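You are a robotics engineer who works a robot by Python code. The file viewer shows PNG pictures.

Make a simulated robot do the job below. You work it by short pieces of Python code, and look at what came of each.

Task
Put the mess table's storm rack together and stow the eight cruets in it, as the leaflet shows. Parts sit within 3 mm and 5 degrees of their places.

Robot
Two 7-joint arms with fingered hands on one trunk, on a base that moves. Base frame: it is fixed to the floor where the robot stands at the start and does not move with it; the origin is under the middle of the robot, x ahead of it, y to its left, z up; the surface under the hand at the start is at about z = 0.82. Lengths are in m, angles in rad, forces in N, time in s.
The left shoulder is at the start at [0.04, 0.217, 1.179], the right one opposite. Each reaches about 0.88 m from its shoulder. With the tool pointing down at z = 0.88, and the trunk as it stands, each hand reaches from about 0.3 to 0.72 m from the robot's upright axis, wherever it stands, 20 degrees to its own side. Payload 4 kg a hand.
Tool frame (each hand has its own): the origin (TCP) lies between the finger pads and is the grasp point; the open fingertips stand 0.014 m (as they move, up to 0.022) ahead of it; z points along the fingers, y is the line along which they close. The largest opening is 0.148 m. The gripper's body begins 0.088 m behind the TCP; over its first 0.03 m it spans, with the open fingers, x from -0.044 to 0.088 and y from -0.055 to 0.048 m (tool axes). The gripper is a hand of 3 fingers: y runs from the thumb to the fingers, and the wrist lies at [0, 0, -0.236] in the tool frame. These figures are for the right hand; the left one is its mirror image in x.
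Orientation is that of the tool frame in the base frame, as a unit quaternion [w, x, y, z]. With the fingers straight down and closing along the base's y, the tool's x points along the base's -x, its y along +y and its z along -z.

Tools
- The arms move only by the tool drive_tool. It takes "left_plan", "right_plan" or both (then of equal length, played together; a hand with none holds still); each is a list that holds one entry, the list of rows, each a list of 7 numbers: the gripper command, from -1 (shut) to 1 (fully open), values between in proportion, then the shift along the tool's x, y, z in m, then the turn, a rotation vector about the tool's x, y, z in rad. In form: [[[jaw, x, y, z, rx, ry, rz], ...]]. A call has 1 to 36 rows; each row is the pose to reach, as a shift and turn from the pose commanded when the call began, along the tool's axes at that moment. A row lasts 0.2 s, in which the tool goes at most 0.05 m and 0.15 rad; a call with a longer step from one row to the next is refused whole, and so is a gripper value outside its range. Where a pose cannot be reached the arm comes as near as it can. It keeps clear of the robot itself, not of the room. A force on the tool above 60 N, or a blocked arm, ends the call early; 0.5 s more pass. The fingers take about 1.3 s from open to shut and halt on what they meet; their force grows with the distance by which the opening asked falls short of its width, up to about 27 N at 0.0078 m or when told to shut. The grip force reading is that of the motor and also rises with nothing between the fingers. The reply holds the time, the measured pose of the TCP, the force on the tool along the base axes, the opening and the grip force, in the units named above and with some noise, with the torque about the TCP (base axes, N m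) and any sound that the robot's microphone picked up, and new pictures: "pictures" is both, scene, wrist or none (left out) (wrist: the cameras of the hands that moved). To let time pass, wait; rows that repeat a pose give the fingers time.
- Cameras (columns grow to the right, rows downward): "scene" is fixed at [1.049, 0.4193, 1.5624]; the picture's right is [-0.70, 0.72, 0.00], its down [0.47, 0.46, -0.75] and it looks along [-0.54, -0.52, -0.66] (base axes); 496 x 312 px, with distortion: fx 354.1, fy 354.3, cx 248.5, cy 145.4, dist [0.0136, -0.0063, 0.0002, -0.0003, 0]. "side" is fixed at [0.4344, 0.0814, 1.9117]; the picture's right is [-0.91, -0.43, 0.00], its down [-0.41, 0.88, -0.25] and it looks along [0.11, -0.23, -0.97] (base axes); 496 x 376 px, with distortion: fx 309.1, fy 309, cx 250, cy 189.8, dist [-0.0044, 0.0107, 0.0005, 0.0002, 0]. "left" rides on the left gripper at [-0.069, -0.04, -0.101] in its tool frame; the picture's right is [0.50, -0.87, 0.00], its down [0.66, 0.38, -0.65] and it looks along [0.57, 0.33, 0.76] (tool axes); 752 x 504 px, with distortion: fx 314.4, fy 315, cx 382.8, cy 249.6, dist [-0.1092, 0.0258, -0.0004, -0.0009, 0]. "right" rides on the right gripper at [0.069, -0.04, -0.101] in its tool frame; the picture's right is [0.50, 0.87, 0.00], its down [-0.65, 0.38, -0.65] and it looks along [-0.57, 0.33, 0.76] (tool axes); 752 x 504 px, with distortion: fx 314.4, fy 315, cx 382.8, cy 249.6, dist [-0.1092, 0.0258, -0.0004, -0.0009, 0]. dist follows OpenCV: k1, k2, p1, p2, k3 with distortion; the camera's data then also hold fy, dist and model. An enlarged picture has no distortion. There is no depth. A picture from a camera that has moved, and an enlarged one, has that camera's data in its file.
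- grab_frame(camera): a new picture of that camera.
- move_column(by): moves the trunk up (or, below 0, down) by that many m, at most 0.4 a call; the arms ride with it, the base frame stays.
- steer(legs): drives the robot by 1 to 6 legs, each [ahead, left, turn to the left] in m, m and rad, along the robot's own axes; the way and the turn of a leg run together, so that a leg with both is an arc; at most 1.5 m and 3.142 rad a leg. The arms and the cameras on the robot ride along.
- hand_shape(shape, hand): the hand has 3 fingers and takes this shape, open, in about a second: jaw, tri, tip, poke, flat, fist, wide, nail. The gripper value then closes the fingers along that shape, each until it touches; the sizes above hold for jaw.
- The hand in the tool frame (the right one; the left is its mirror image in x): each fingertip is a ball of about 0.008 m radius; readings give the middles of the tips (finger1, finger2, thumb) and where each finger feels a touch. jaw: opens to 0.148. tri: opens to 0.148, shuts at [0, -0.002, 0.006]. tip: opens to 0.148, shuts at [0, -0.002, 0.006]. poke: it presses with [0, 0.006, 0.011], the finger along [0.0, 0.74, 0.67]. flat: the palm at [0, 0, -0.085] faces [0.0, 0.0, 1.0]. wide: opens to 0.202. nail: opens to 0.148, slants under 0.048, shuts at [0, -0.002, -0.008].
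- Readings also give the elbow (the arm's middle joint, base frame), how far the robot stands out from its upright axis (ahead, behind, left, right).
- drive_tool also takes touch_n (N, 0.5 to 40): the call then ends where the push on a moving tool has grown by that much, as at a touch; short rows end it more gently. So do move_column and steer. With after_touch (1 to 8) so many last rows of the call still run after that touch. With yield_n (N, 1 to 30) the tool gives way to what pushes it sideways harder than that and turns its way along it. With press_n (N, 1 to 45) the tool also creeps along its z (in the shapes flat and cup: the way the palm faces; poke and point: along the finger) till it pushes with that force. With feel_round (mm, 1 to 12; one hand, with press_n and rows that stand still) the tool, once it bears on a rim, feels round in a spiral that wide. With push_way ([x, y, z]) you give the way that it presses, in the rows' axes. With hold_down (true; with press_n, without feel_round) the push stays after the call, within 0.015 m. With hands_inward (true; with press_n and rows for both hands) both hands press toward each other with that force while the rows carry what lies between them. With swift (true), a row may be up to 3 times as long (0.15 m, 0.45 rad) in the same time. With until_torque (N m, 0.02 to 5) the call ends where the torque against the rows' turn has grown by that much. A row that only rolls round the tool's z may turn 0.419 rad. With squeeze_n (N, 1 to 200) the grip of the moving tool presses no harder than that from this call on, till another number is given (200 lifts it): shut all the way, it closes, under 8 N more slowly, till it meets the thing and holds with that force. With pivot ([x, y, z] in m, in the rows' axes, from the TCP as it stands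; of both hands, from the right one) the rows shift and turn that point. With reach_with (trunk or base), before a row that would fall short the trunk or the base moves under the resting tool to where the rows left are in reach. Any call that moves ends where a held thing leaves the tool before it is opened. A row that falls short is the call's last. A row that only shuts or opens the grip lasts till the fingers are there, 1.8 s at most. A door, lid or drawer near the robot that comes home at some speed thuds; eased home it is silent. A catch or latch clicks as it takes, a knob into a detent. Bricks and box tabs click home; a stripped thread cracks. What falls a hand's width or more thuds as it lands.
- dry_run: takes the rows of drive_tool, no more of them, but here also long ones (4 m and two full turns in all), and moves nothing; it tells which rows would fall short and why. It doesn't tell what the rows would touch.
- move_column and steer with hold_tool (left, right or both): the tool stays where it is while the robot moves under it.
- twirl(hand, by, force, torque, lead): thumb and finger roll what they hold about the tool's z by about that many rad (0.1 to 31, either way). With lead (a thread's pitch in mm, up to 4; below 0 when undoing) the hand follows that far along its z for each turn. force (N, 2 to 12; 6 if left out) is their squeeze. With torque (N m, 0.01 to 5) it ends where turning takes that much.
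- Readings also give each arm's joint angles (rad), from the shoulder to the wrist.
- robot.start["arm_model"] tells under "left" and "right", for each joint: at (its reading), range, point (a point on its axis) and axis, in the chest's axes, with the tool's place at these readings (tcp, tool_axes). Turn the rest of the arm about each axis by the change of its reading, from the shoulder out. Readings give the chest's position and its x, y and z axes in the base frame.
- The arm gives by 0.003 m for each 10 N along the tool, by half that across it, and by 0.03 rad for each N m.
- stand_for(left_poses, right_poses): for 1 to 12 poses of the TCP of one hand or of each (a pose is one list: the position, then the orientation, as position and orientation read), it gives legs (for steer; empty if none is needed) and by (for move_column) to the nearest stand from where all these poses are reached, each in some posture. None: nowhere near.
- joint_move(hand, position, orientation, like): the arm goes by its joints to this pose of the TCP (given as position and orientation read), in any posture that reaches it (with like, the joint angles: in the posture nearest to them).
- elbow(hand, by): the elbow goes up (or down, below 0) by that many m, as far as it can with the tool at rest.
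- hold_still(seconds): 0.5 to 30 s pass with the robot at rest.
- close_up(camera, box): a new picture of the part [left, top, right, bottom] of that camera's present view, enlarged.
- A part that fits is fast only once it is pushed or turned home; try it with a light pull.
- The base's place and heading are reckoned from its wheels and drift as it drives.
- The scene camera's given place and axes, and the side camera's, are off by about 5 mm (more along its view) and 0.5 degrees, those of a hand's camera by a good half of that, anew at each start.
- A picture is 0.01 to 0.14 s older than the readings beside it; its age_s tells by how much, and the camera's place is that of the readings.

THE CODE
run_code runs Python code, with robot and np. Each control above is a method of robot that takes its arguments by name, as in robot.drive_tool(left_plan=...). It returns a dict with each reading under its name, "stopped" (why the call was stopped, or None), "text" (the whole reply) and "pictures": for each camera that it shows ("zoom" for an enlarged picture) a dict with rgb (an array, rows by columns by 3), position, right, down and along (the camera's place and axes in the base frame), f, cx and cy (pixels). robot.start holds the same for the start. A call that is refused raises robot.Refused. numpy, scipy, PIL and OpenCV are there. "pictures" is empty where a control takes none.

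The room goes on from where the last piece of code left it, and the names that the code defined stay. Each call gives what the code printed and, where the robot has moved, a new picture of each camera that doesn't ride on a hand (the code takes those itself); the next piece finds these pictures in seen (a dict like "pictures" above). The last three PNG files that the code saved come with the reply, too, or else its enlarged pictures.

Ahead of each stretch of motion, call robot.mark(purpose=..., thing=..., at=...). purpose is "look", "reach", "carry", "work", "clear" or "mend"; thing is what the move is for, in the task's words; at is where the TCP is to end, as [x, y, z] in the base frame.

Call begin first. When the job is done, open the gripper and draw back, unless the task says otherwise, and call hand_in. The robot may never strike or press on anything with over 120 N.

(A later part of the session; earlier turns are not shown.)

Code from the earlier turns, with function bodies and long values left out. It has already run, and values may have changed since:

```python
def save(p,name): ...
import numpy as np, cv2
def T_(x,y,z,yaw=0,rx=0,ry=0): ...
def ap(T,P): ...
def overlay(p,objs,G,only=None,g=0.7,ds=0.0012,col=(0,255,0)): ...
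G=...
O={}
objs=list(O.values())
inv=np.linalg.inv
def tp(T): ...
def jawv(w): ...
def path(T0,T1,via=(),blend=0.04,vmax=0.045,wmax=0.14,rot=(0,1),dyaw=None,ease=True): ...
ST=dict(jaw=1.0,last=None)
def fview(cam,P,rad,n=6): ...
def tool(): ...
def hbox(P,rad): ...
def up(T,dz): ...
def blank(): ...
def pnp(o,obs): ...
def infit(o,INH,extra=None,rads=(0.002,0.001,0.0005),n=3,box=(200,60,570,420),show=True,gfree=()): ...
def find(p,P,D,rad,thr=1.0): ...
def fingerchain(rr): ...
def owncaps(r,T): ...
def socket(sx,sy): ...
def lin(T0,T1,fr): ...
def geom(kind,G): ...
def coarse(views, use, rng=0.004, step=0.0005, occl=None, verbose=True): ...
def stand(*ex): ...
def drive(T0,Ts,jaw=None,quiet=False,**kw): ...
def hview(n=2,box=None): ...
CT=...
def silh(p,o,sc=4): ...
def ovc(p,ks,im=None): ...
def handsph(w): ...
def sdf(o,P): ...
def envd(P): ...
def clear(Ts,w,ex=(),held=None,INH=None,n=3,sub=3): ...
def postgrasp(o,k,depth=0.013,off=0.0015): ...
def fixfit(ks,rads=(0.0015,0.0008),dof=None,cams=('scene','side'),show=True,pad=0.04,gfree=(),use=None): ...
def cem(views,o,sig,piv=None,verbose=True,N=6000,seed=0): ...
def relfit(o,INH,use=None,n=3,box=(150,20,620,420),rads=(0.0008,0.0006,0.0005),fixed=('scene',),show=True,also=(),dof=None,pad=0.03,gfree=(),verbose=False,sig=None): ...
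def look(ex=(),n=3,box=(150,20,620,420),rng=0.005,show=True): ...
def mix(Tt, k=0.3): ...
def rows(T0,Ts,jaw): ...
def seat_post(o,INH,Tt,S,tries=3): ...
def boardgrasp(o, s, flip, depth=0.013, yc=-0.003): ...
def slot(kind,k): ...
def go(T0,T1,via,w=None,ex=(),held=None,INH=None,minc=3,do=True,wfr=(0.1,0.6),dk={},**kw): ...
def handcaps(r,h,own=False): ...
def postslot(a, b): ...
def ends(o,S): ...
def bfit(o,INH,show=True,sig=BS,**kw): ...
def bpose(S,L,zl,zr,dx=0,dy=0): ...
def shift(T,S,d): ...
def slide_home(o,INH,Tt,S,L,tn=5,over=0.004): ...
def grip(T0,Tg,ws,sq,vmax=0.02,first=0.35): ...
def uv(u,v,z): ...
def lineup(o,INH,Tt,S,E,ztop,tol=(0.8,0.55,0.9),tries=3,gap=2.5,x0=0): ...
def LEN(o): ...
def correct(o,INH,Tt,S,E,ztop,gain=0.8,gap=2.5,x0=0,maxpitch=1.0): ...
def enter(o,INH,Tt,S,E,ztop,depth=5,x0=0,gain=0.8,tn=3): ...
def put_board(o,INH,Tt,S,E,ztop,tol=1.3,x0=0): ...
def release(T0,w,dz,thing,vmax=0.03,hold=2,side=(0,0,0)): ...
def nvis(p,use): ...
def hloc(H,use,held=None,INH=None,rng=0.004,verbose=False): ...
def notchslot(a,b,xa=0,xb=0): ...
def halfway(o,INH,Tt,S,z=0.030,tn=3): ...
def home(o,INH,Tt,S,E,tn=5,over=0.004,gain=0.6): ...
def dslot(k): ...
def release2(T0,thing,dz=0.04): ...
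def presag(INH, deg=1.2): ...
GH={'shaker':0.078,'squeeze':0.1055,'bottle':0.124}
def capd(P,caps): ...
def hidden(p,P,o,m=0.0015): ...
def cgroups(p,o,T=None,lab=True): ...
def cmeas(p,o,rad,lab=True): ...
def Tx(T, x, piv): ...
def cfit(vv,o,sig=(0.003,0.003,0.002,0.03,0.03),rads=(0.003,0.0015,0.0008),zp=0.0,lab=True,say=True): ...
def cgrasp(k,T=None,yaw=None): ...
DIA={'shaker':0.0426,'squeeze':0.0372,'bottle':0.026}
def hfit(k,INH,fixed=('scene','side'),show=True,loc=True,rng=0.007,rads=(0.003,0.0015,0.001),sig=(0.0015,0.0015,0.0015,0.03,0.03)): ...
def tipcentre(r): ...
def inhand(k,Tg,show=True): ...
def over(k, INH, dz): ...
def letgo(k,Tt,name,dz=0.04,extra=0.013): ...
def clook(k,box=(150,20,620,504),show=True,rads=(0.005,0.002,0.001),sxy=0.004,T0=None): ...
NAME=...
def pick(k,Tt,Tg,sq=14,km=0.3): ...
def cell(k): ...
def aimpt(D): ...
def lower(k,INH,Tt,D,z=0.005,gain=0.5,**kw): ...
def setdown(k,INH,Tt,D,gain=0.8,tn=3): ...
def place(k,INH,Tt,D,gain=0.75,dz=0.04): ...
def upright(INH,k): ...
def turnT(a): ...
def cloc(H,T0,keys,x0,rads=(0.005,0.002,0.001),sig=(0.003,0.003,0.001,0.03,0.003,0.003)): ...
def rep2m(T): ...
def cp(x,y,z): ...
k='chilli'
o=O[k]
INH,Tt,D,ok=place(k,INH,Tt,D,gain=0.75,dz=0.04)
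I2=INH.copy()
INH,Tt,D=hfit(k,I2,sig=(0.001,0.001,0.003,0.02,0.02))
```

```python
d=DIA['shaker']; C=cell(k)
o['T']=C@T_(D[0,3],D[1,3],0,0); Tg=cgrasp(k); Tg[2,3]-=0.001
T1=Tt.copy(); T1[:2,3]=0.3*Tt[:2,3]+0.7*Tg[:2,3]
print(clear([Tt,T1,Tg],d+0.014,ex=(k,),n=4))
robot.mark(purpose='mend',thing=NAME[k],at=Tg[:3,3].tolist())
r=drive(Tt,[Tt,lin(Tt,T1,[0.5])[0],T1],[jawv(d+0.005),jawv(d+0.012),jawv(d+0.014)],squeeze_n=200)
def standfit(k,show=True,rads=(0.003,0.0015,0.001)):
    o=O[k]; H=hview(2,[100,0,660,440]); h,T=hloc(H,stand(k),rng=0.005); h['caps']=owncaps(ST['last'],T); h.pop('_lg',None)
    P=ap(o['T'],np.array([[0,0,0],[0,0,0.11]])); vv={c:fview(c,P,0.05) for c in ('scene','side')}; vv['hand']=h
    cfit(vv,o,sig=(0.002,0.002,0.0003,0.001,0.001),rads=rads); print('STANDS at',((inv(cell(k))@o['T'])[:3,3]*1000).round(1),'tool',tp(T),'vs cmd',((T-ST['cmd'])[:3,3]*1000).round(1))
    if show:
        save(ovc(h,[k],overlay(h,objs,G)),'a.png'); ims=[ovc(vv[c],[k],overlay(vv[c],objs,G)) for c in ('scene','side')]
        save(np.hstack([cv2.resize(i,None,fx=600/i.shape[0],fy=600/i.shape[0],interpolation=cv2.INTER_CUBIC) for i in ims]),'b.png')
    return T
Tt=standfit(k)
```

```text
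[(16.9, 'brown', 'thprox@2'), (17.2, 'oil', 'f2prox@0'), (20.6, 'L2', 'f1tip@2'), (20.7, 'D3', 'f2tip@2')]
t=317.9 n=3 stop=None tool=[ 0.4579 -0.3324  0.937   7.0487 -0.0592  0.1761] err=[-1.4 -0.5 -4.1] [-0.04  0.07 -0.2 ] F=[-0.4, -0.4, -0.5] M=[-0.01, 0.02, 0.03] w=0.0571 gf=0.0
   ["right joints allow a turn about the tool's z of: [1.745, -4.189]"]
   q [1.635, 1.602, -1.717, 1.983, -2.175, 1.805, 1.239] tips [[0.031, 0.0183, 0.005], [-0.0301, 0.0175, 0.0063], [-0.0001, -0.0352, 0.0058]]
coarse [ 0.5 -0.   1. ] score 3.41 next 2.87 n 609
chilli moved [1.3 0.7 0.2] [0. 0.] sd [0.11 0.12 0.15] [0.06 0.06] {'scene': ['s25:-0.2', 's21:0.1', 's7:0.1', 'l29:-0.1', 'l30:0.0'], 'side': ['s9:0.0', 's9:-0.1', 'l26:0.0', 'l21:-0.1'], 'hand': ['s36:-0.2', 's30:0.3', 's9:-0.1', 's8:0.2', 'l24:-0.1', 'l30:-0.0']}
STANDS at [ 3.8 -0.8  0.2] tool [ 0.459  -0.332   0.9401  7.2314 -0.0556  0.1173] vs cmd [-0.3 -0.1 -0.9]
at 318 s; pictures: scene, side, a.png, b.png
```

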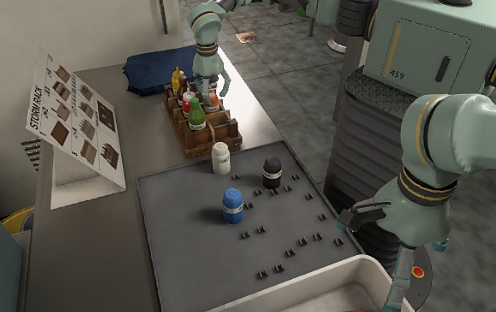

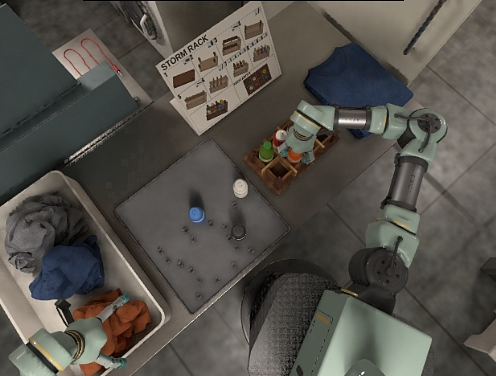

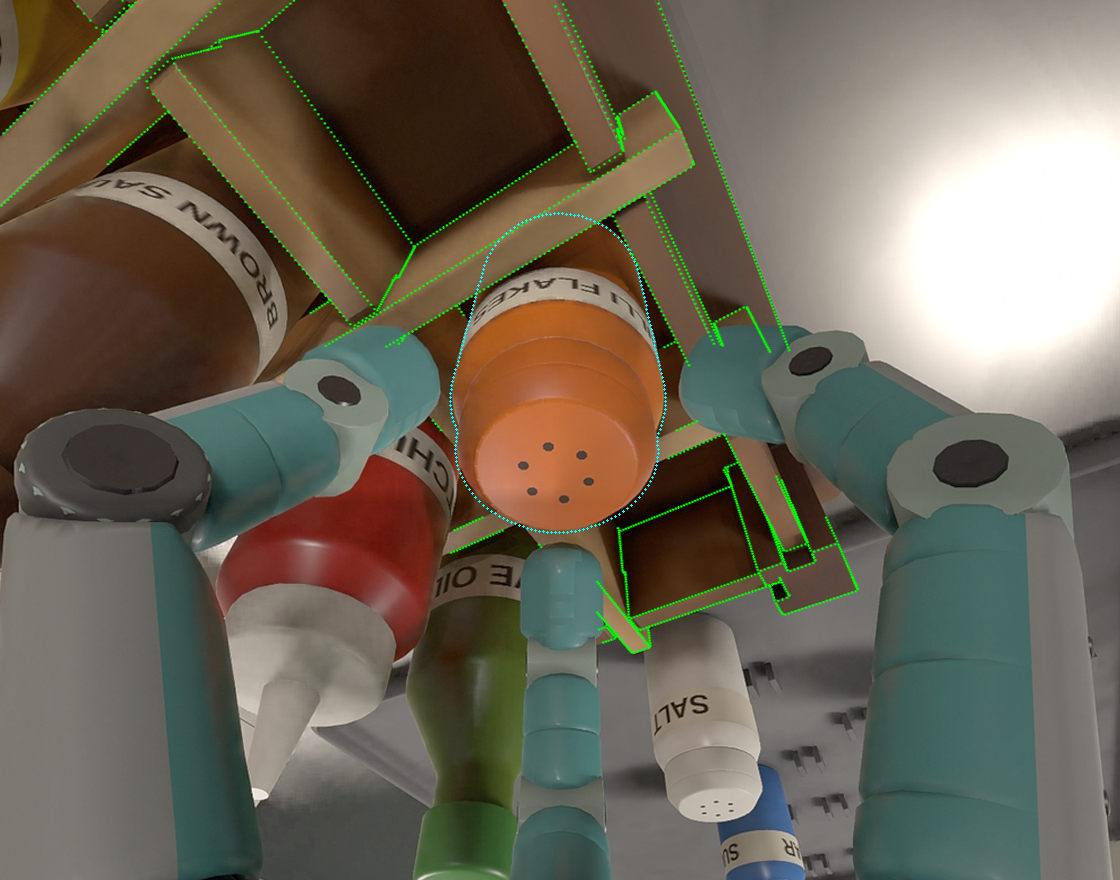

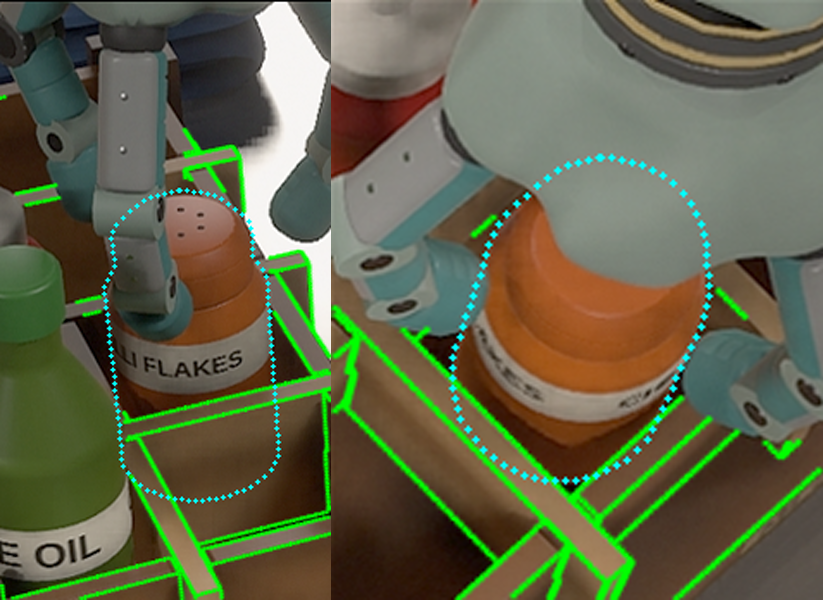

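```python
Tg=cgrasp(k); Tg[2,3]=C[2,3]+0.0812
r=drive(Tt,[lin(Tt,Tg,[0.6])[0],Tg,Tg,Tg],[jawv(d+0.014),jawv(d+0.008),jawv(d+0.001),jawv(d-0.008)],squeeze_n=14)
assert all(t is not None for t in r['right_touch'])
INH=inv(Tg)@o['T']; INH[:2,3]=tipcentre(r); INH[2,3]-=0.001
INH,Tt,D=hfit(k,INH,sig=(0.001,0.001,0.002,0.01,0.01),show=False)
T1=up(Tt,0.005); T1[:3,3]+=C[:3,:3]@np.r_[-aimpt(D)*0.9,0]
r=drive(Tt,[up(Tt,0.003),lin(up(Tt,0.005),T1,[0.6])[0],T1])
INH,Tt,D=hfit(k,INH,sig=(0.001,0.001,0.002,0.01,0.01))
```

```text
t=319.9 n=4 stop=None tool=[ 0.4604 -0.3326  0.9283  7.2423  0.1226 -0.0642] err=[ 0.6  0.6 -2.3] [ 0.12 -0.06  0.04] F=[-0.3, -0.2, 0.1] M=[-0.05, -0.01, 0.01] w=0.0425 gf=14.6
   ['right_mean force: [-0.12, 0.04, 0.04]', 'right_touch: [[0.0175, 0.0103, 0.0046], [-0.018, 0.0099, 0.0052], [-0.0001, -0.0219, 0.0053]]', "right joints allow a turn about the tool's z of: [1.745, -4.189]"]
   q [1.614, 1.597, -1.731, 1.97, -2.161, 1.756, 1.255] tips [[0.0227, 0.0136, 0.0046], [-0.0229, 0.0134, 0.0053], [0.0, -0.0265, 0.0047]]
coarse [-1.5  0.5 -0. ] score 3.38 next 2.86 n 545
tool [ 0.4615 -0.3334  0.9304  7.2744 -0.0769  0.0228] vs cmd [ 1.6 -0.1 -0.1]
chilli moved [ 0.  -0.6 -0.4] [0.32 0.16] sd [0.18 0.17 0.2 ] [0.33 0.27] {'scene': ['s18:-0.2', 's19:0.2', 'l28:-0.0', 'l19:0.0'], 'side': ['s8:0.0', 'l23:0.1', 'l16:-0.0'], 'hand': ['s31:-0.0', 's20:0.2', 'l24:-0.1', 'l27:0.1']}
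in cell frame: bottom [3.6 0.7 0.7] grip [ 3.8  1.1 78.2] tilt [0.15 0.27] INH [ 0.2 -0.1 80.4]
t=320.9 n=3 stop=None tool=[ 0.4599 -0.3298  0.9332  7.1515  0.2859 -0.0994] err=[-2.   0.2 -2.2] [ 0.36 -0.12 -0.12] F=[-1.0, -0.6, -0.3] M=[0.03, 0.01, 0.02] w=0.0426 gf=13.6
   ['right_touch: [[0.0182, 0.0106, 0.0052], [-0.0182, 0.0095, 0.0053], [-0.0004, -0.0221, 0.0056]]', "right joints allow a turn about the tool's z of: [1.745, -4.189]"]
   q [1.62, 1.595, -1.721, 1.977, -2.161, 1.77, 1.258] tips [[0.0227, 0.0136, 0.0046], [-0.0229, 0.0134, 0.0053], [0.0, -0.0265, 0.0047]]
coarse [-0.5 -0.5  1. ] score 3.29 next 2.99 n 541
tool [ 0.4621 -0.33    0.9345  7.2244  0.2356 -0.1778] vs cmd [ 0.2 -0.  -1. ]
chilli moved [ 0.1  0.  -0.2] [0.13 0.06] sd [0.17 0.16 0.19] [0.26 0.25] {'scene': ['s23:-0.1', 's17:0.0', 'l30:-0.1', 'l22:0.0'], 'side': ['s10:-0.1', 'l24:0.2', 'l16:-0.0'], 'hand': ['s33:-0.1', 's35:0.1', 'l29:-0.0', 'l27:0.0']}
in cell frame: bottom [-0.5  0.   4.5] grip [ 0.3  0.5 82. ] tilt [0.61 0.31] INH [ 0.2  0.1 80.6]
at 321 s; pictures: scene, side, a.png, b.png
```

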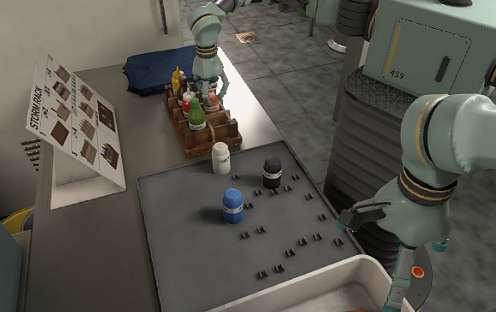

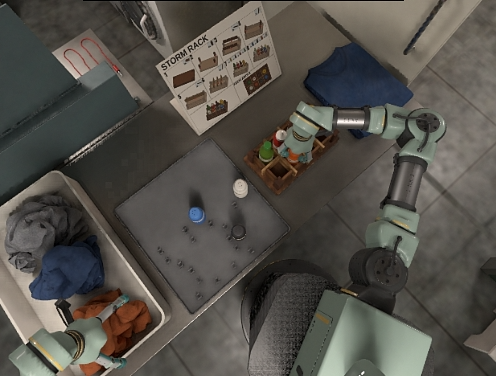

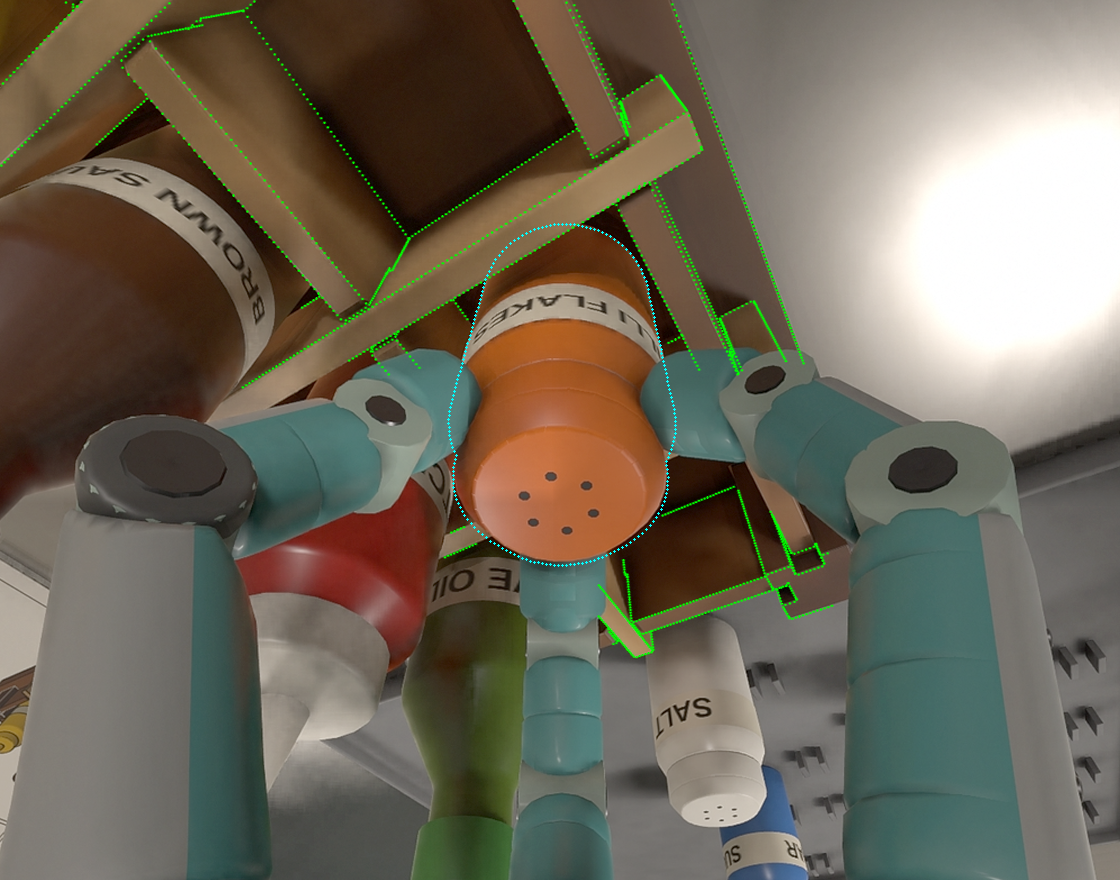

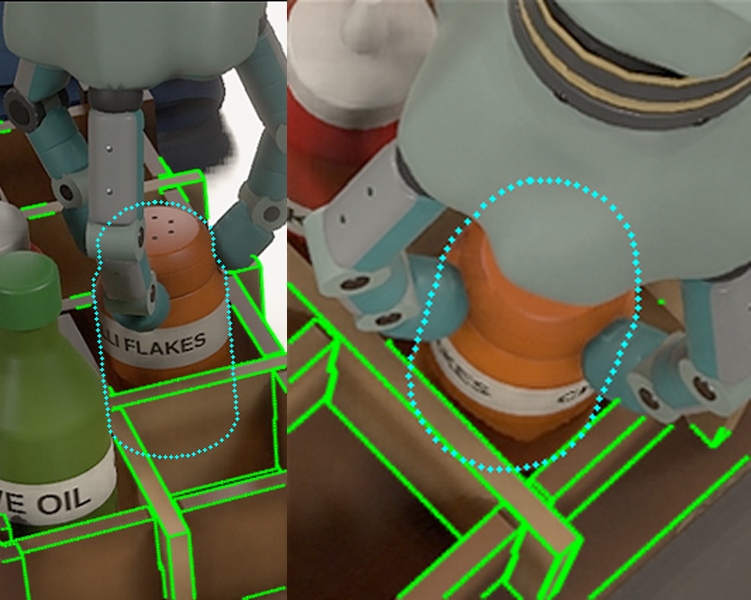

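```python
def setdown(k,INH,Tt,D,gain=0.8,tn=2.5):
    C=cell(k); z=D[2,3]; Ts=[]
    for zz in (z*0.55,0.001,-0.0015,-0.004):
        T=Tt.copy(); T[:3,3]+=C[:3,:3]@np.r_[-aimpt(D)*gain,zz-z]; Ts.append(T)
    r=drive(Tt,Ts,touch_n=tn)
    return hfit(k,INH,sig=(0.0008,0.0008,0.002,0.012,0.012),rads=(0.003,0.0015,0.001),show=False)
INH,Tt,D=setdown(k,INH,Tt,D,gain=0.0)
if np.hypot(*aimpt(D))<0.0016 and np.hypot(*D[:2,3])<0.002 and D[2,3]<0.002 and ST['last']['stopped']: Tt=letgo(k,Tt,NAME[k],dz=0.04)
else: blank()
```

```text
t=322.5 n=4 stop=stopped in row 4 (right hand): the force on the tool changed by as much as was asked; the commanded pose now lies on the row's line, as far along as the tool got tool=[ 0.46   -0.3301  0.9292  7.1012  0.2694 -0.0372] err=[-2.2 -0.1  3.2] [ 0.03  0.14 -0.12] F=[0.5, 0.5, -0.2] M=[0.01, 0.03, 0.03] w=0.0425 gf=14.5
   ['right_touch: [[0.0183, 0.0106, 0.0052], [-0.0178, 0.01, 0.0049], [-0.0001, -0.0217, 0.0048]]', "right joints allow a turn about the tool's z of: [1.745, -4.189]", "stopped in row 4 (right hand): the force on the tool changed by as much as was asked; the commanded pose now lies on the row's line, as far along as the tool got"]
   q [1.607, 1.595, -1.724, 1.977, -2.159, 1.752, 1.265] tips [[0.0227, 0.0136, 0.0046], [-0.0229, 0.0134, 0.0053], [0.0, -0.0265, 0.0047]]
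coarse [-1.5 -0.  -1. ] score 3.37 next 2.91 n 536
tool [ 0.4615 -0.3301  0.9302  7.259   0.2875 -0.1576] vs cmd [ 1.5 -0.1  1.1]
chilli moved [-0.1  0.1  0.4] [-0.23  0.06] sd [0.19 0.17 0.21] [0.32 0.35] {'scene': ['s16:-0.2', 's15:0.1', 'l28:-0.1', 'l16:-0.0'], 'side': ['l21:0.2', 'l16:0.1'], 'hand': ['s30:-0.1', 's30:0.2', 'l30:-0.0', 'l27:0.0']}
in cell frame: bottom [ 0.1 -0.6  0.6] grip [ 0.7 -0.2 78.1] tilt [0.42 0.32] INH [ 0.3 -0.1 80.2]
release clearance [(17.2, 'brown', 'thprox@3'), (17.4, 'oil', 'f2prox@2')]
coarse [ 1.5 -0.   0.5] score 3.58 next 3.31 n 668
chilli moved [ 0.1 -0.1  0.3] [-0.   -0.01] sd [0.09 0.1  0.16] [0.06 0.06] {'scene': ['s24:-0.1', 's17:0.2', 's9:-0.2', 's6:0.1', 'l23:-0.2', 'l30:-0.1'], 'side': ['s29:-0.2', 's29:0.1', 'l25:0.2', 'l29:0.0'], 'hand': ['s40:-0.2', 's48:0.2', 's9:0.0', 'l29:-0.1', 'l30:-0.0']}
STANDS at [ 0.2 -0.5  0.3] tool [ 0.4601 -0.3303  0.9692  7.2627  0.323  -0.2427]
at 325 s; pictures: scene, side, a.png, b.png
```

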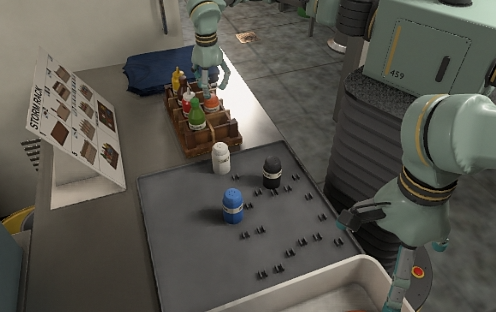

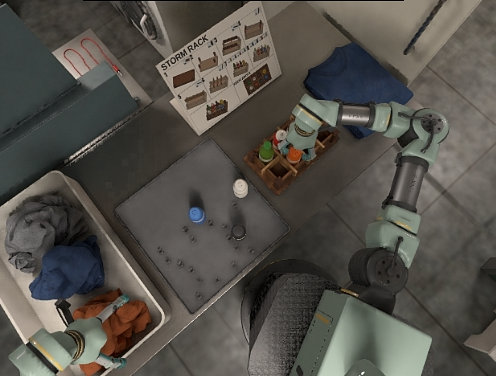

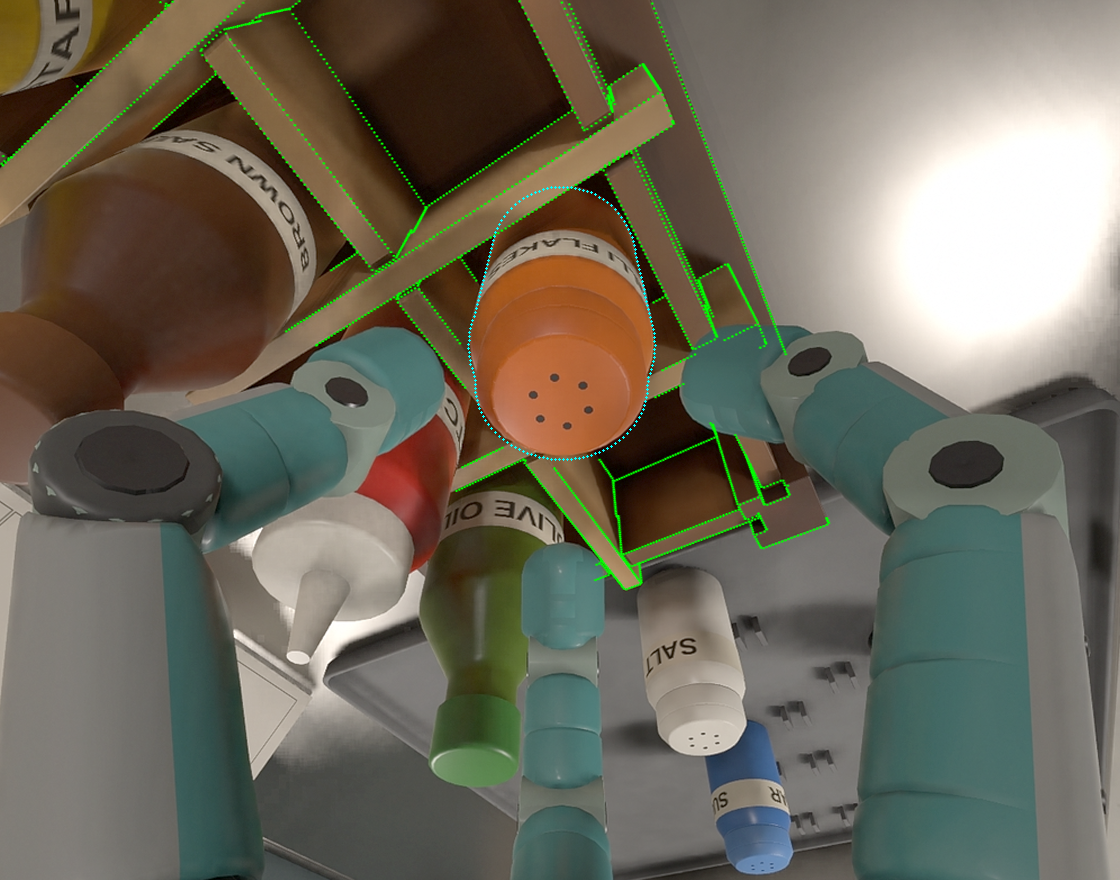

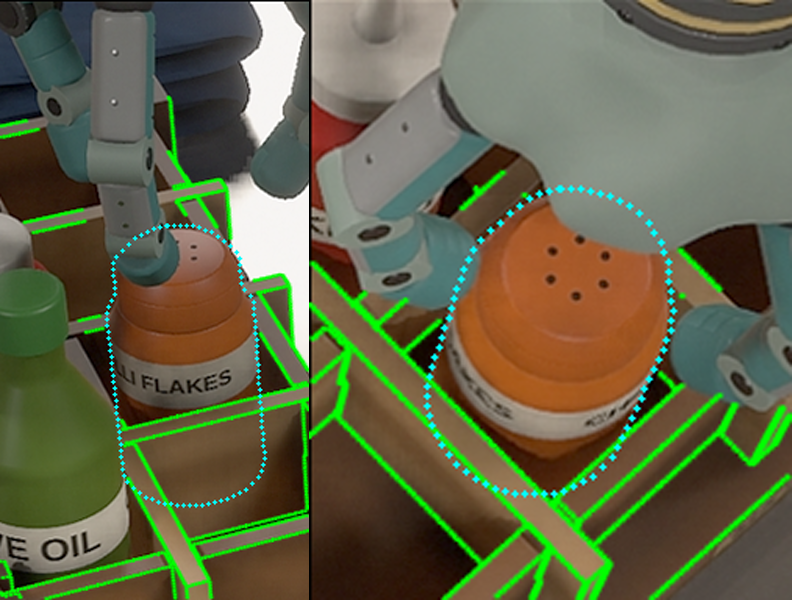

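```python
GH['shaker']=0.0765
k='salt'; o=O[k]; Tg=cgrasp(k); T1=up(Tg,0.029)
robot.mark(purpose='reach',thing=NAME[k],at=Tg[:3,3].tolist())
C=cell('chilli')
r=go(Tt,T1,[cp(-0.012,-0.012,1.0),cp(-0.12,-0.005,1.0),[Tg[0,3]-0.006,Tg[1,3]-0.004,0.975]],w=DIA[CT[k]]+0.019,wfr=(0.3,0.8),rot=(0.05,0.8),blend=0.03,minc=10)
print(r['right_elbow'])
Tt=clook(k)
```

```text
9 rows; clearance [(17.2, 'salt', 'thtip@9'), (20.7, 'chilli', 'f2tip@0'), (25.3, 'brown', 'thmid@0'), (26.3, 'oil', 'f2mid@0')] every row is in reach
t=326.9 n=9 stop=None tool=[ 0.5831 -0.1519  0.9382  7.1105 -0.0813  0.1635] err=[-0.3 -0.1  1.4] [-0.08  0.16 -0.09] F=[0.0, 0.2, 0.2] M=[0.05, -0.01, 0.03] w=0.0601 gf=0.0
   ["right joints allow a turn about the tool's z of: [1.745, -4.887]"]
   q [1.477, 1.052, -1.527, 1.93, -2.234, 1.881, 1.7] tips [[0.0339, 0.0201, 0.0058], [-0.0332, 0.0185, 0.0057], [0.0002, -0.0385, 0.0051]]
[0.3734, -0.3394, 1.1825]
salt moved [-1.  -0.3  0.1] [ 0.02 -0.01] sd [0.25 0.23 0.62] [0.15 0.16] {'hand': ['s49:-0.1', 's44:-0.0', 's9:-0.1', 's9:0.1', 'l25:-0.5', 'l21:0.1']}
tool [ 0.5841 -0.1515  0.9388  7.1105 -0.0813  0.1635] vs cmd [0.7 0.2 2.1] vs read [ 1.   0.3 -0.1]
at 327 s; pictures: scene, side, a.png
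```

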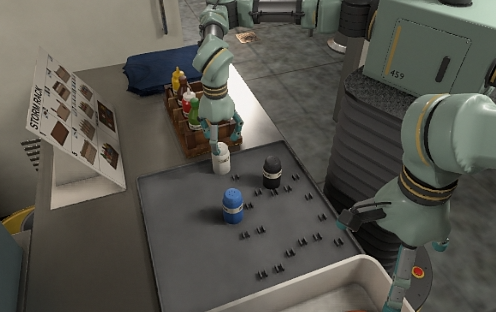

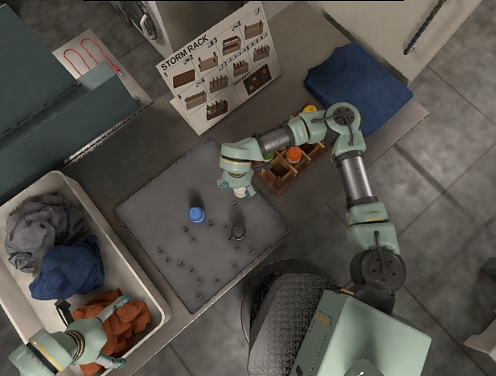

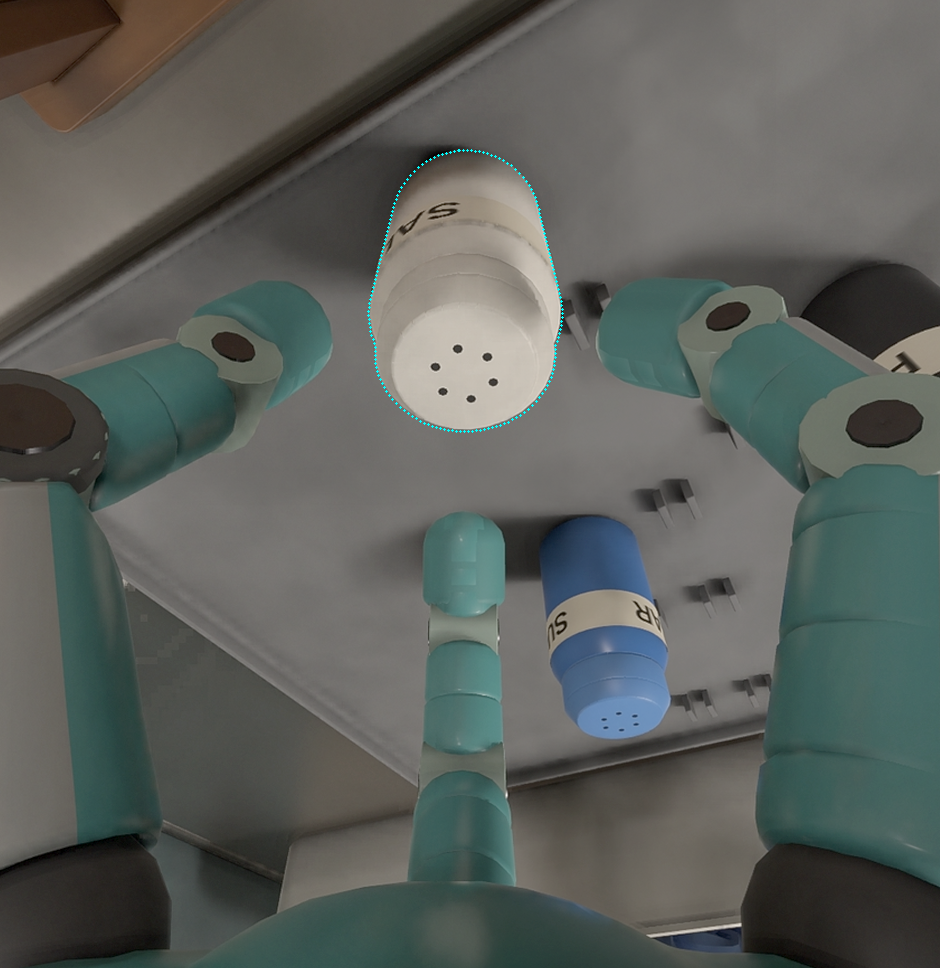

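```python
INH,Tt,r=pick(k,Tt,Tg,km=0.2,sq=15)
assert all(t is not None for t in r['right_touch'])
INH=upright(INH,k); C=cell(k); T1=over(k,INH,0.070); print(tp(T1),(INH[:3,3]*1000).round(1))
via=[[Tt[0,3]-0.003,Tt[1,3],1.015],cp(-0.075,0.0,1.028),cp(0,0,1.028)]
robot.mark(purpose='carry',thing=NAME[k],at=over(k,INH,0)[:3,3].tolist())
r=go(Tt,T1,via,held=o,INH=INH,ex=(k,),minc=-3,vmax=0.033,blend=0.03); print(r['right_elbow'])
INH,Tt,D=hfit(k,INH,sig=(0.0007,0.0007,0.002,0.02,0.02))
```

```text
t=329.5 n=7 stop=None tool=[ 0.5834 -0.1504  0.9049  6.9926 -0.0903  0.0975] err=[-0.1  1.4 -2.9] [-0.09  0.1  -0.21] F=[0.2, 0.3, 0.3] M=[-0.03, -0.02, -0.01] w=0.045 gf=14.9
   ['right_mean force: [-0.35, -0.04, -0.09]', 'right_touch: [[0.0175, 0.0113, 0.0041], [-0.0179, 0.0099, 0.0045], [0.0003, -0.023, 0.0045]]', "right joints allow a turn about the tool's z of: [1.745, -4.887]"]
   q [1.398, 1.044, -1.529, 1.918, -2.262, 1.81, 1.733] tips [[0.0222, 0.0135, 0.0037], [-0.0222, 0.0127, 0.0049], [-0.0006, -0.0272, 0.006]]
salt moved [0.3 0.2 1.9] [-0.13  0.24] sd [0.38 0.36 0.9 ] [0.43 0.48] {'hand': ['s33:-0.0', 's34:0.1', 'l26:0.4', 'l21:-0.2']}
tips centre [ 0.3 -0.9] INH [ 0.3 -1.  78.1] tool [ 0.5834 -0.1508  0.9064  7.0548 -0.0632  0.0682]
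[ 0.4882 -0.2665  0.9975  7.2     0.0304 -0.0571] [ 0.1 -0.9 78.1]
11 rows; clearance [(1.2, 'table', 'held@0'), (19.1, 'oil', 'held@10'), (20.0, 'P3', 'held@11'), (20.8, 'chilli', 'held@11')] every row is in reach
t=332.1 n=11 stop=None tool=[ 0.4881 -0.266   0.9947  7.0034 -0.0352  0.2516] err=[-0.1  0.5 -2.8] [-0.07  0.31 -0.2 ] F=[-0.5, -0.5, -0.4] M=[-0.02, 0.02, -0.01] w=0.045 gf=14.6
   ['right_touch: [[0.0179, 0.011, 0.0039], [-0.0176, 0.0095, 0.004], [0.0004, -0.0221, 0.0037]]', "right joints allow a turn about the tool's z of: [1.571, -4.363]"]
   q [1.632, 1.459, -1.532, 2.066, -2.199, 2.032, 1.354] tips [[0.0222, 0.0135, 0.0037], [-0.0222, 0.0127, 0.0049], [-0.0001, -0.028, 0.004]]
[0.2375, -0.3938, 1.207]
coarse [-1.   1.   1.5] score 3.77 next 3.50 n 477
tool [ 0.4891 -0.2672  0.9959  7.1423 -0.1049 -0.0823] vs cmd [ 0.8 -0.7 -1.6]
salt moved [-0.2 -0.2 -0.3] [-0.05  0.01] sd [0.24 0.23 0.36] [0.34 0.37] {'scene': ['s42:-0.1', 's44:-0.1', 'l24:-0.1', 'l9:0.1'], 'side': ['l5:-0.7', 'l5:1.1'], 'hand': ['s35:-0.1', 's29:0.0', 'l26:-0.1', 'l21:0.1']}
in cell frame: bottom [ 0.7  1.1 68. ] grip [  0.5   0.9 144.5] tilt [-0.16 -0.08] INH [ 0.3 -1.1 78.5]
at 332 s; pictures: scene, side, a.png, b.png
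```

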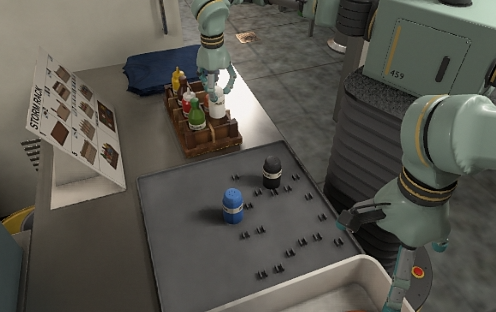

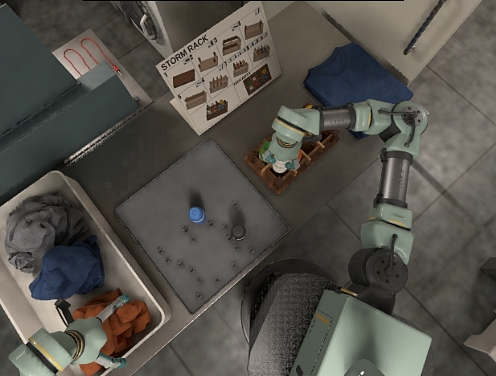

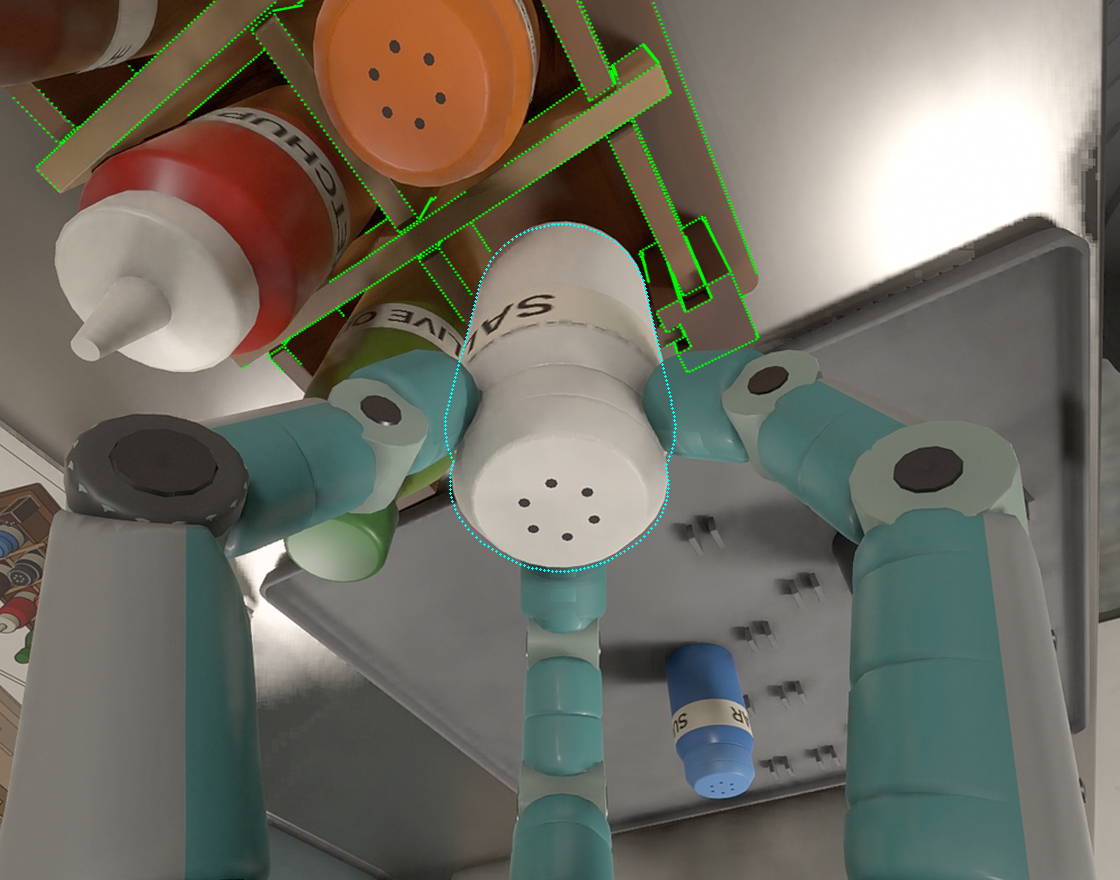

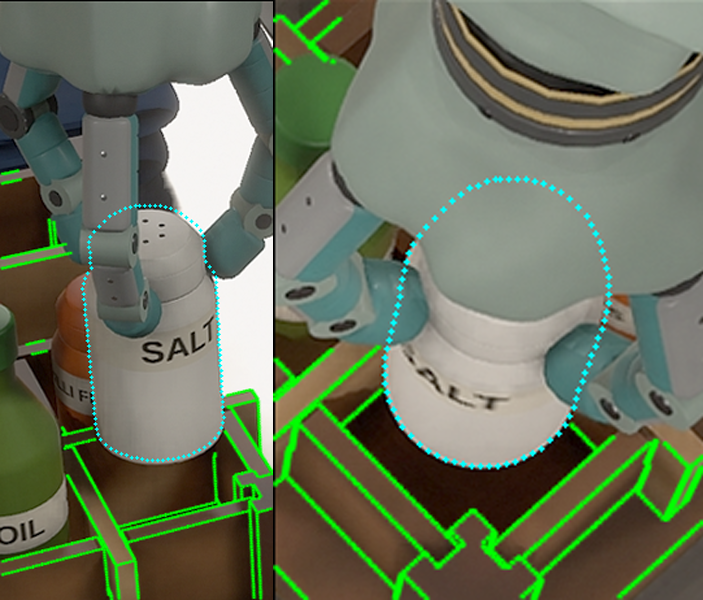

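```python
def lower(k,INH,Tt,D,z=0.005,gain=0.5,**kw):
    C=cell(k); T1=Tt.copy(); T1[:3,3]+=C[:3,:3]@np.r_[-aimpt(D)*gain,z-D[2,3]]
    Tm=T1.copy(); Tm[2,3]=Tt[2,3]-0.012
    Ts=path(Tt,T1,via=[Tm[:3,3]],vmax=0.02,blend=0.004); c=clear(Ts+[up(T1,-z)],DIA[CT[k]],ex=(k,),n=3); print(c); assert c[0][0]>3
    r=drive(Tt,Ts,quiet=True); print(len(Ts),'rows',r['stopped'],r['right_ft_force'],r['right_touch'])
    return hfit(k,INH,sig=(0.0006,0.0006,0.002,0.008,0.008),rads=(0.003,0.0015,0.001),**kw)
def place(k,INH,Tt,D,gain=0.75,dz=0.04):
    INH,Tt,D=lower(k,INH,Tt,D,gain=gain,show=False)
    if np.hypot(*aimpt(D))>0.0035 or not 0.002<D[2,3]<0.012: blank(); return INH,Tt,D,False
    INH,Tt,D=setdown(k,INH,Tt,D)
    if np.hypot(*aimpt(D))<0.0016 and np.hypot(*D[:2,3])<0.002 and D[2,3]<0.002 and ST['last']['stopped']: return INH,letgo(k,Tt,NAME[k],dz=dz,extra=0.011),D,True
    blank(); return INH,Tt,D,False
INH,Tt,D,ok=place(k,INH,Tt,D,gain=0.6,dz=0.04); print(ok)
```

```text
[(7.5, 'chilli', 'thmid@6'), (14.4, 'ketch', 'thprox@6'), (17.6, 'L2', 'f1tip@6')]
6 rows None [0.5, 0.1, -0.7] [[0.0178, 0.0107, 0.0043], [-0.0179, 0.0098, 0.0044], [0.0001, -0.0222, 0.0037]]
coarse [ 0.5  1.  -0. ] score 3.32 next 3.08 n 303
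tool [ 0.488  -0.2677  0.9329  7.039  -0.1889 -0.0509] vs cmd [-0.6 -1.1  0. ]
salt moved [-0.1 -0.2  1.6] [0.02 0.16] sd [0.28 0.26 0.67] [0.32 0.33] {'scene': ['s19:-0.1', 's26:0.1', 'l10:-0.9', 'l9:1.2'], 'side': ['l9:-0.8'], 'hand': ['s34:0.0', 's29:-0.1', 'l19:0.3', 'l19:-0.1']}
in cell frame: bottom [2.  0.1 6.6] grip [ 1.6  0.2 83.1] tilt [-0.3   0.07] INH [ 0.6 -1.2 76.9]
t=334.9 n=4 stop=stopped in row 4 (right hand): the force on the tool changed by as much as was asked; the commanded pose now lies on the row's line, as far along as the tool got tool=[ 0.4872 -0.2661  0.9254  7.0287  0.0027  0.1475] err=[-1.3  0.3  3.2] [ 0.19  0.2  -0.01] F=[-0.4, -0.2, -1.6] M=[-0.01, 0.01, 0.01] w=0.0456 gf=14.7
   ['right_touch: [[0.0179, 0.0113, 0.0043], [-0.0167, 0.0095, 0.0035], [-0.0001, -0.0229, 0.0037]]', "right joints allow a turn about the tool's z of: [1.571, -4.538]", "stopped in row 4 (right hand): the force on the tool changed by as much as was asked; the commanded pose now lies on the row's line, as far along as the tool got"]
   q [1.463, 1.454, -1.58, 2.068, -2.192, 1.777, 1.489] tips [[0.0222, 0.0135, 0.0037], [-0.0222, 0.0127, 0.0049], [-0.0001, -0.028, 0.004]]
coarse [-2.  -0.5 -2.5] score 3.40 next 3.18 n 273
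tool [ 0.489  -0.2656  0.9279  7.029  -0.1217  0.0613] vs cmd [1.8 0.5 2.5]
salt moved [ 0.3  0.4 -1. ] [-0.16  0.02] sd [0.27 0.26 0.52] [0.33 0.38] {'scene': ['s19:-0.1', 's16:0.1', 's8:0.2', 'l6:1.2', 'l10:0.1'], 'side': ['l8:0.2'], 'hand': ['s29:-0.0', 's34:0.1', 'l13:0.0', 'l19:-0.0']}
in cell frame: bottom [-0.6  0.1  0.7] grip [-1.2  0.3 77.2] tilt [-0.43  0.15] INH [ 0.3 -1.  77.9]
release clearance [(7.3, 'chilli', 'thtip@1'), (14.2, 'ketch', 'thprox@1')]
coarse [-0.5  0.5 -1.5] score 3.73 next 3.35 n 423
salt moved [0.1 0.2 0.1] [-0.01  0.  ] sd [0.12 0.13 0.24] [0.06 0.06] {'scene': ['s23:-0.1', 's18:0.1', 's8:-0.2', 's8:0.2', 'l5:0.7', 'l24:-0.2'], 'side': ['s25:-0.0', 's18:0.1', 'l7:0.6', 'l8:0.1'], 'hand': ['s48:-0.2', 's49:0.2', 's8:-0.3', 's9:-0.2', 'l12:0.3', 'l20:-0.8']}
STANDS at [-0.9  0.1  0.1] tool [ 0.4894 -0.2658  0.9692  7.1309 -0.2282 -0.0816]
True
at 337 s; pictures: scene, side, a.png, b.png
```

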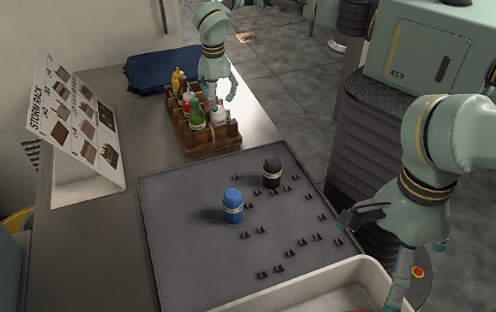

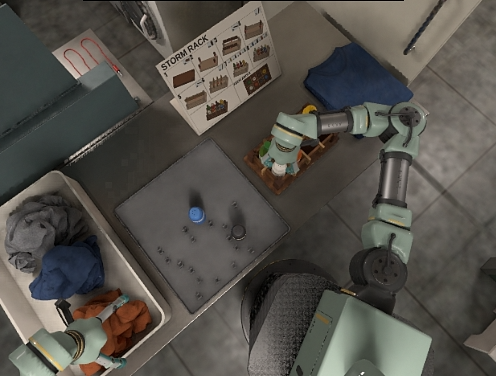

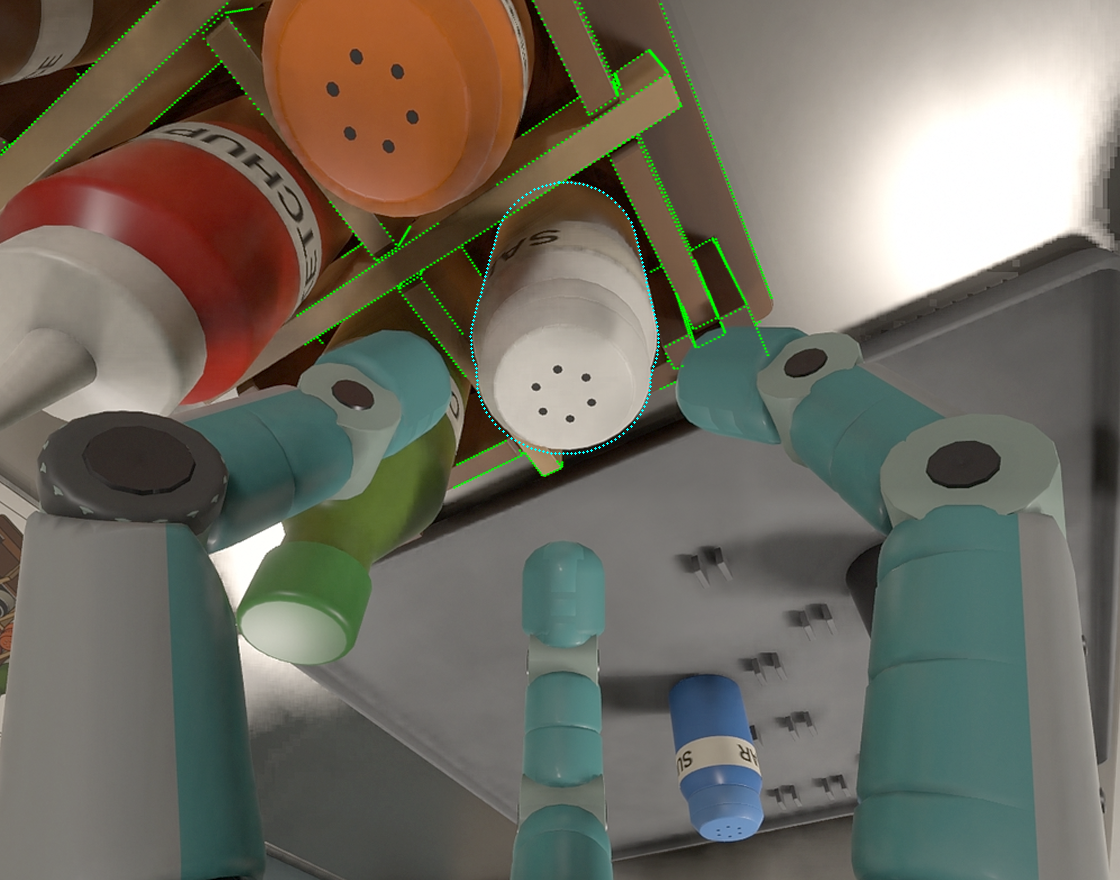

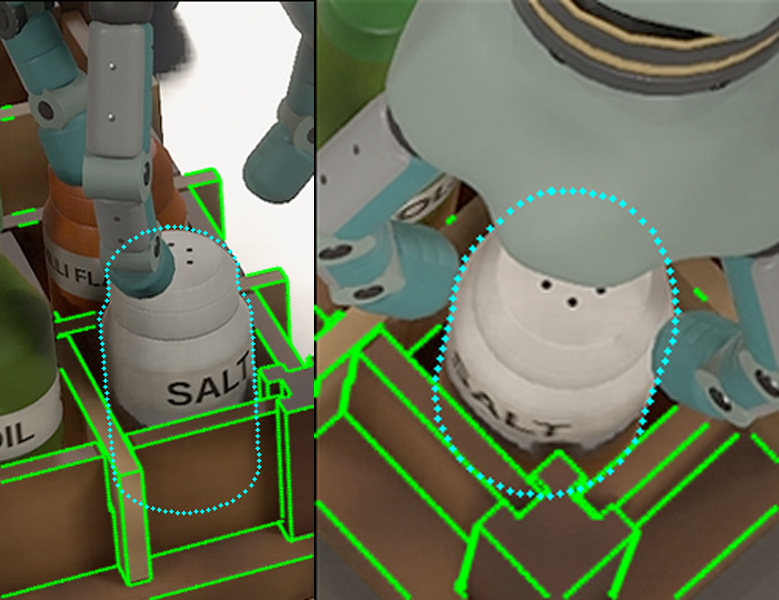

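```python
C=cell('salt')
k='pepper'; o=O[k]; Tg=cgrasp(k); T1=up(Tg,0.029)
robot.mark(purpose='reach',thing=NAME[k],at=Tg[:3,3].tolist())
r=go(Tt,T1,[cp(-0.03,-0.016,0.992),[Tg[0,3]-0.002,Tg[1,3]-0.008,0.975]],w=DIA[CT[k]]+0.019,wfr=(0.3,0.8),rot=(0.05,0.8),blend=0.03,minc=10)
print(r['right_elbow'])
Tt=clook(k)
```

```text
9 rows; clearance [(17.2, 'pepper', 'f1tip@9'), (20.5, 'salt', 'thtip@0'), (27.0, 'chilli', 'thtip@0'), (27.8, 'ketch', 'thmid@0')] every row is in reach
t=340.1 n=9 stop=None tool=[ 0.5193 -0.0085  0.9342  7.516   0.0018 -0.3039] err=[-3.7  2.3 -2.5] [ 0.   -0.3   0.32] F=[0.1, 0.4, 0.0] M=[0.01, -0.03, -0.02] w=0.0607 gf=0.1
   ["right joints allow a turn about the tool's z of: [1.222, -5.585]"]
   q [1.421, 0.799, -1.487, 2.255, -2.327, 1.976, 2.215] tips [[0.0324, 0.0184, 0.0064], [-0.0342, 0.0186, 0.0064], [0.0006, -0.0394, 0.0057]]
[0.4435, -0.2777, 1.1622]
pepper moved [0.2 1.3 0.2] [ 0.01 -0.01] sd [0.25 0.22 0.62] [0.16 0.16] {'hand': ['s38:-0.1', 's34:-0.0', 's6:-0.1', 's6:0.2', 'l30:0.0', 'l30:-0.0']}
tool [ 0.5191 -0.0097  0.9349  7.516   0.0018 -0.3039] vs cmd [-3.9  1.  -1.9] vs read [-0.2 -1.3 -0.2]
at 340 s; pictures: scene, side, a.png
```

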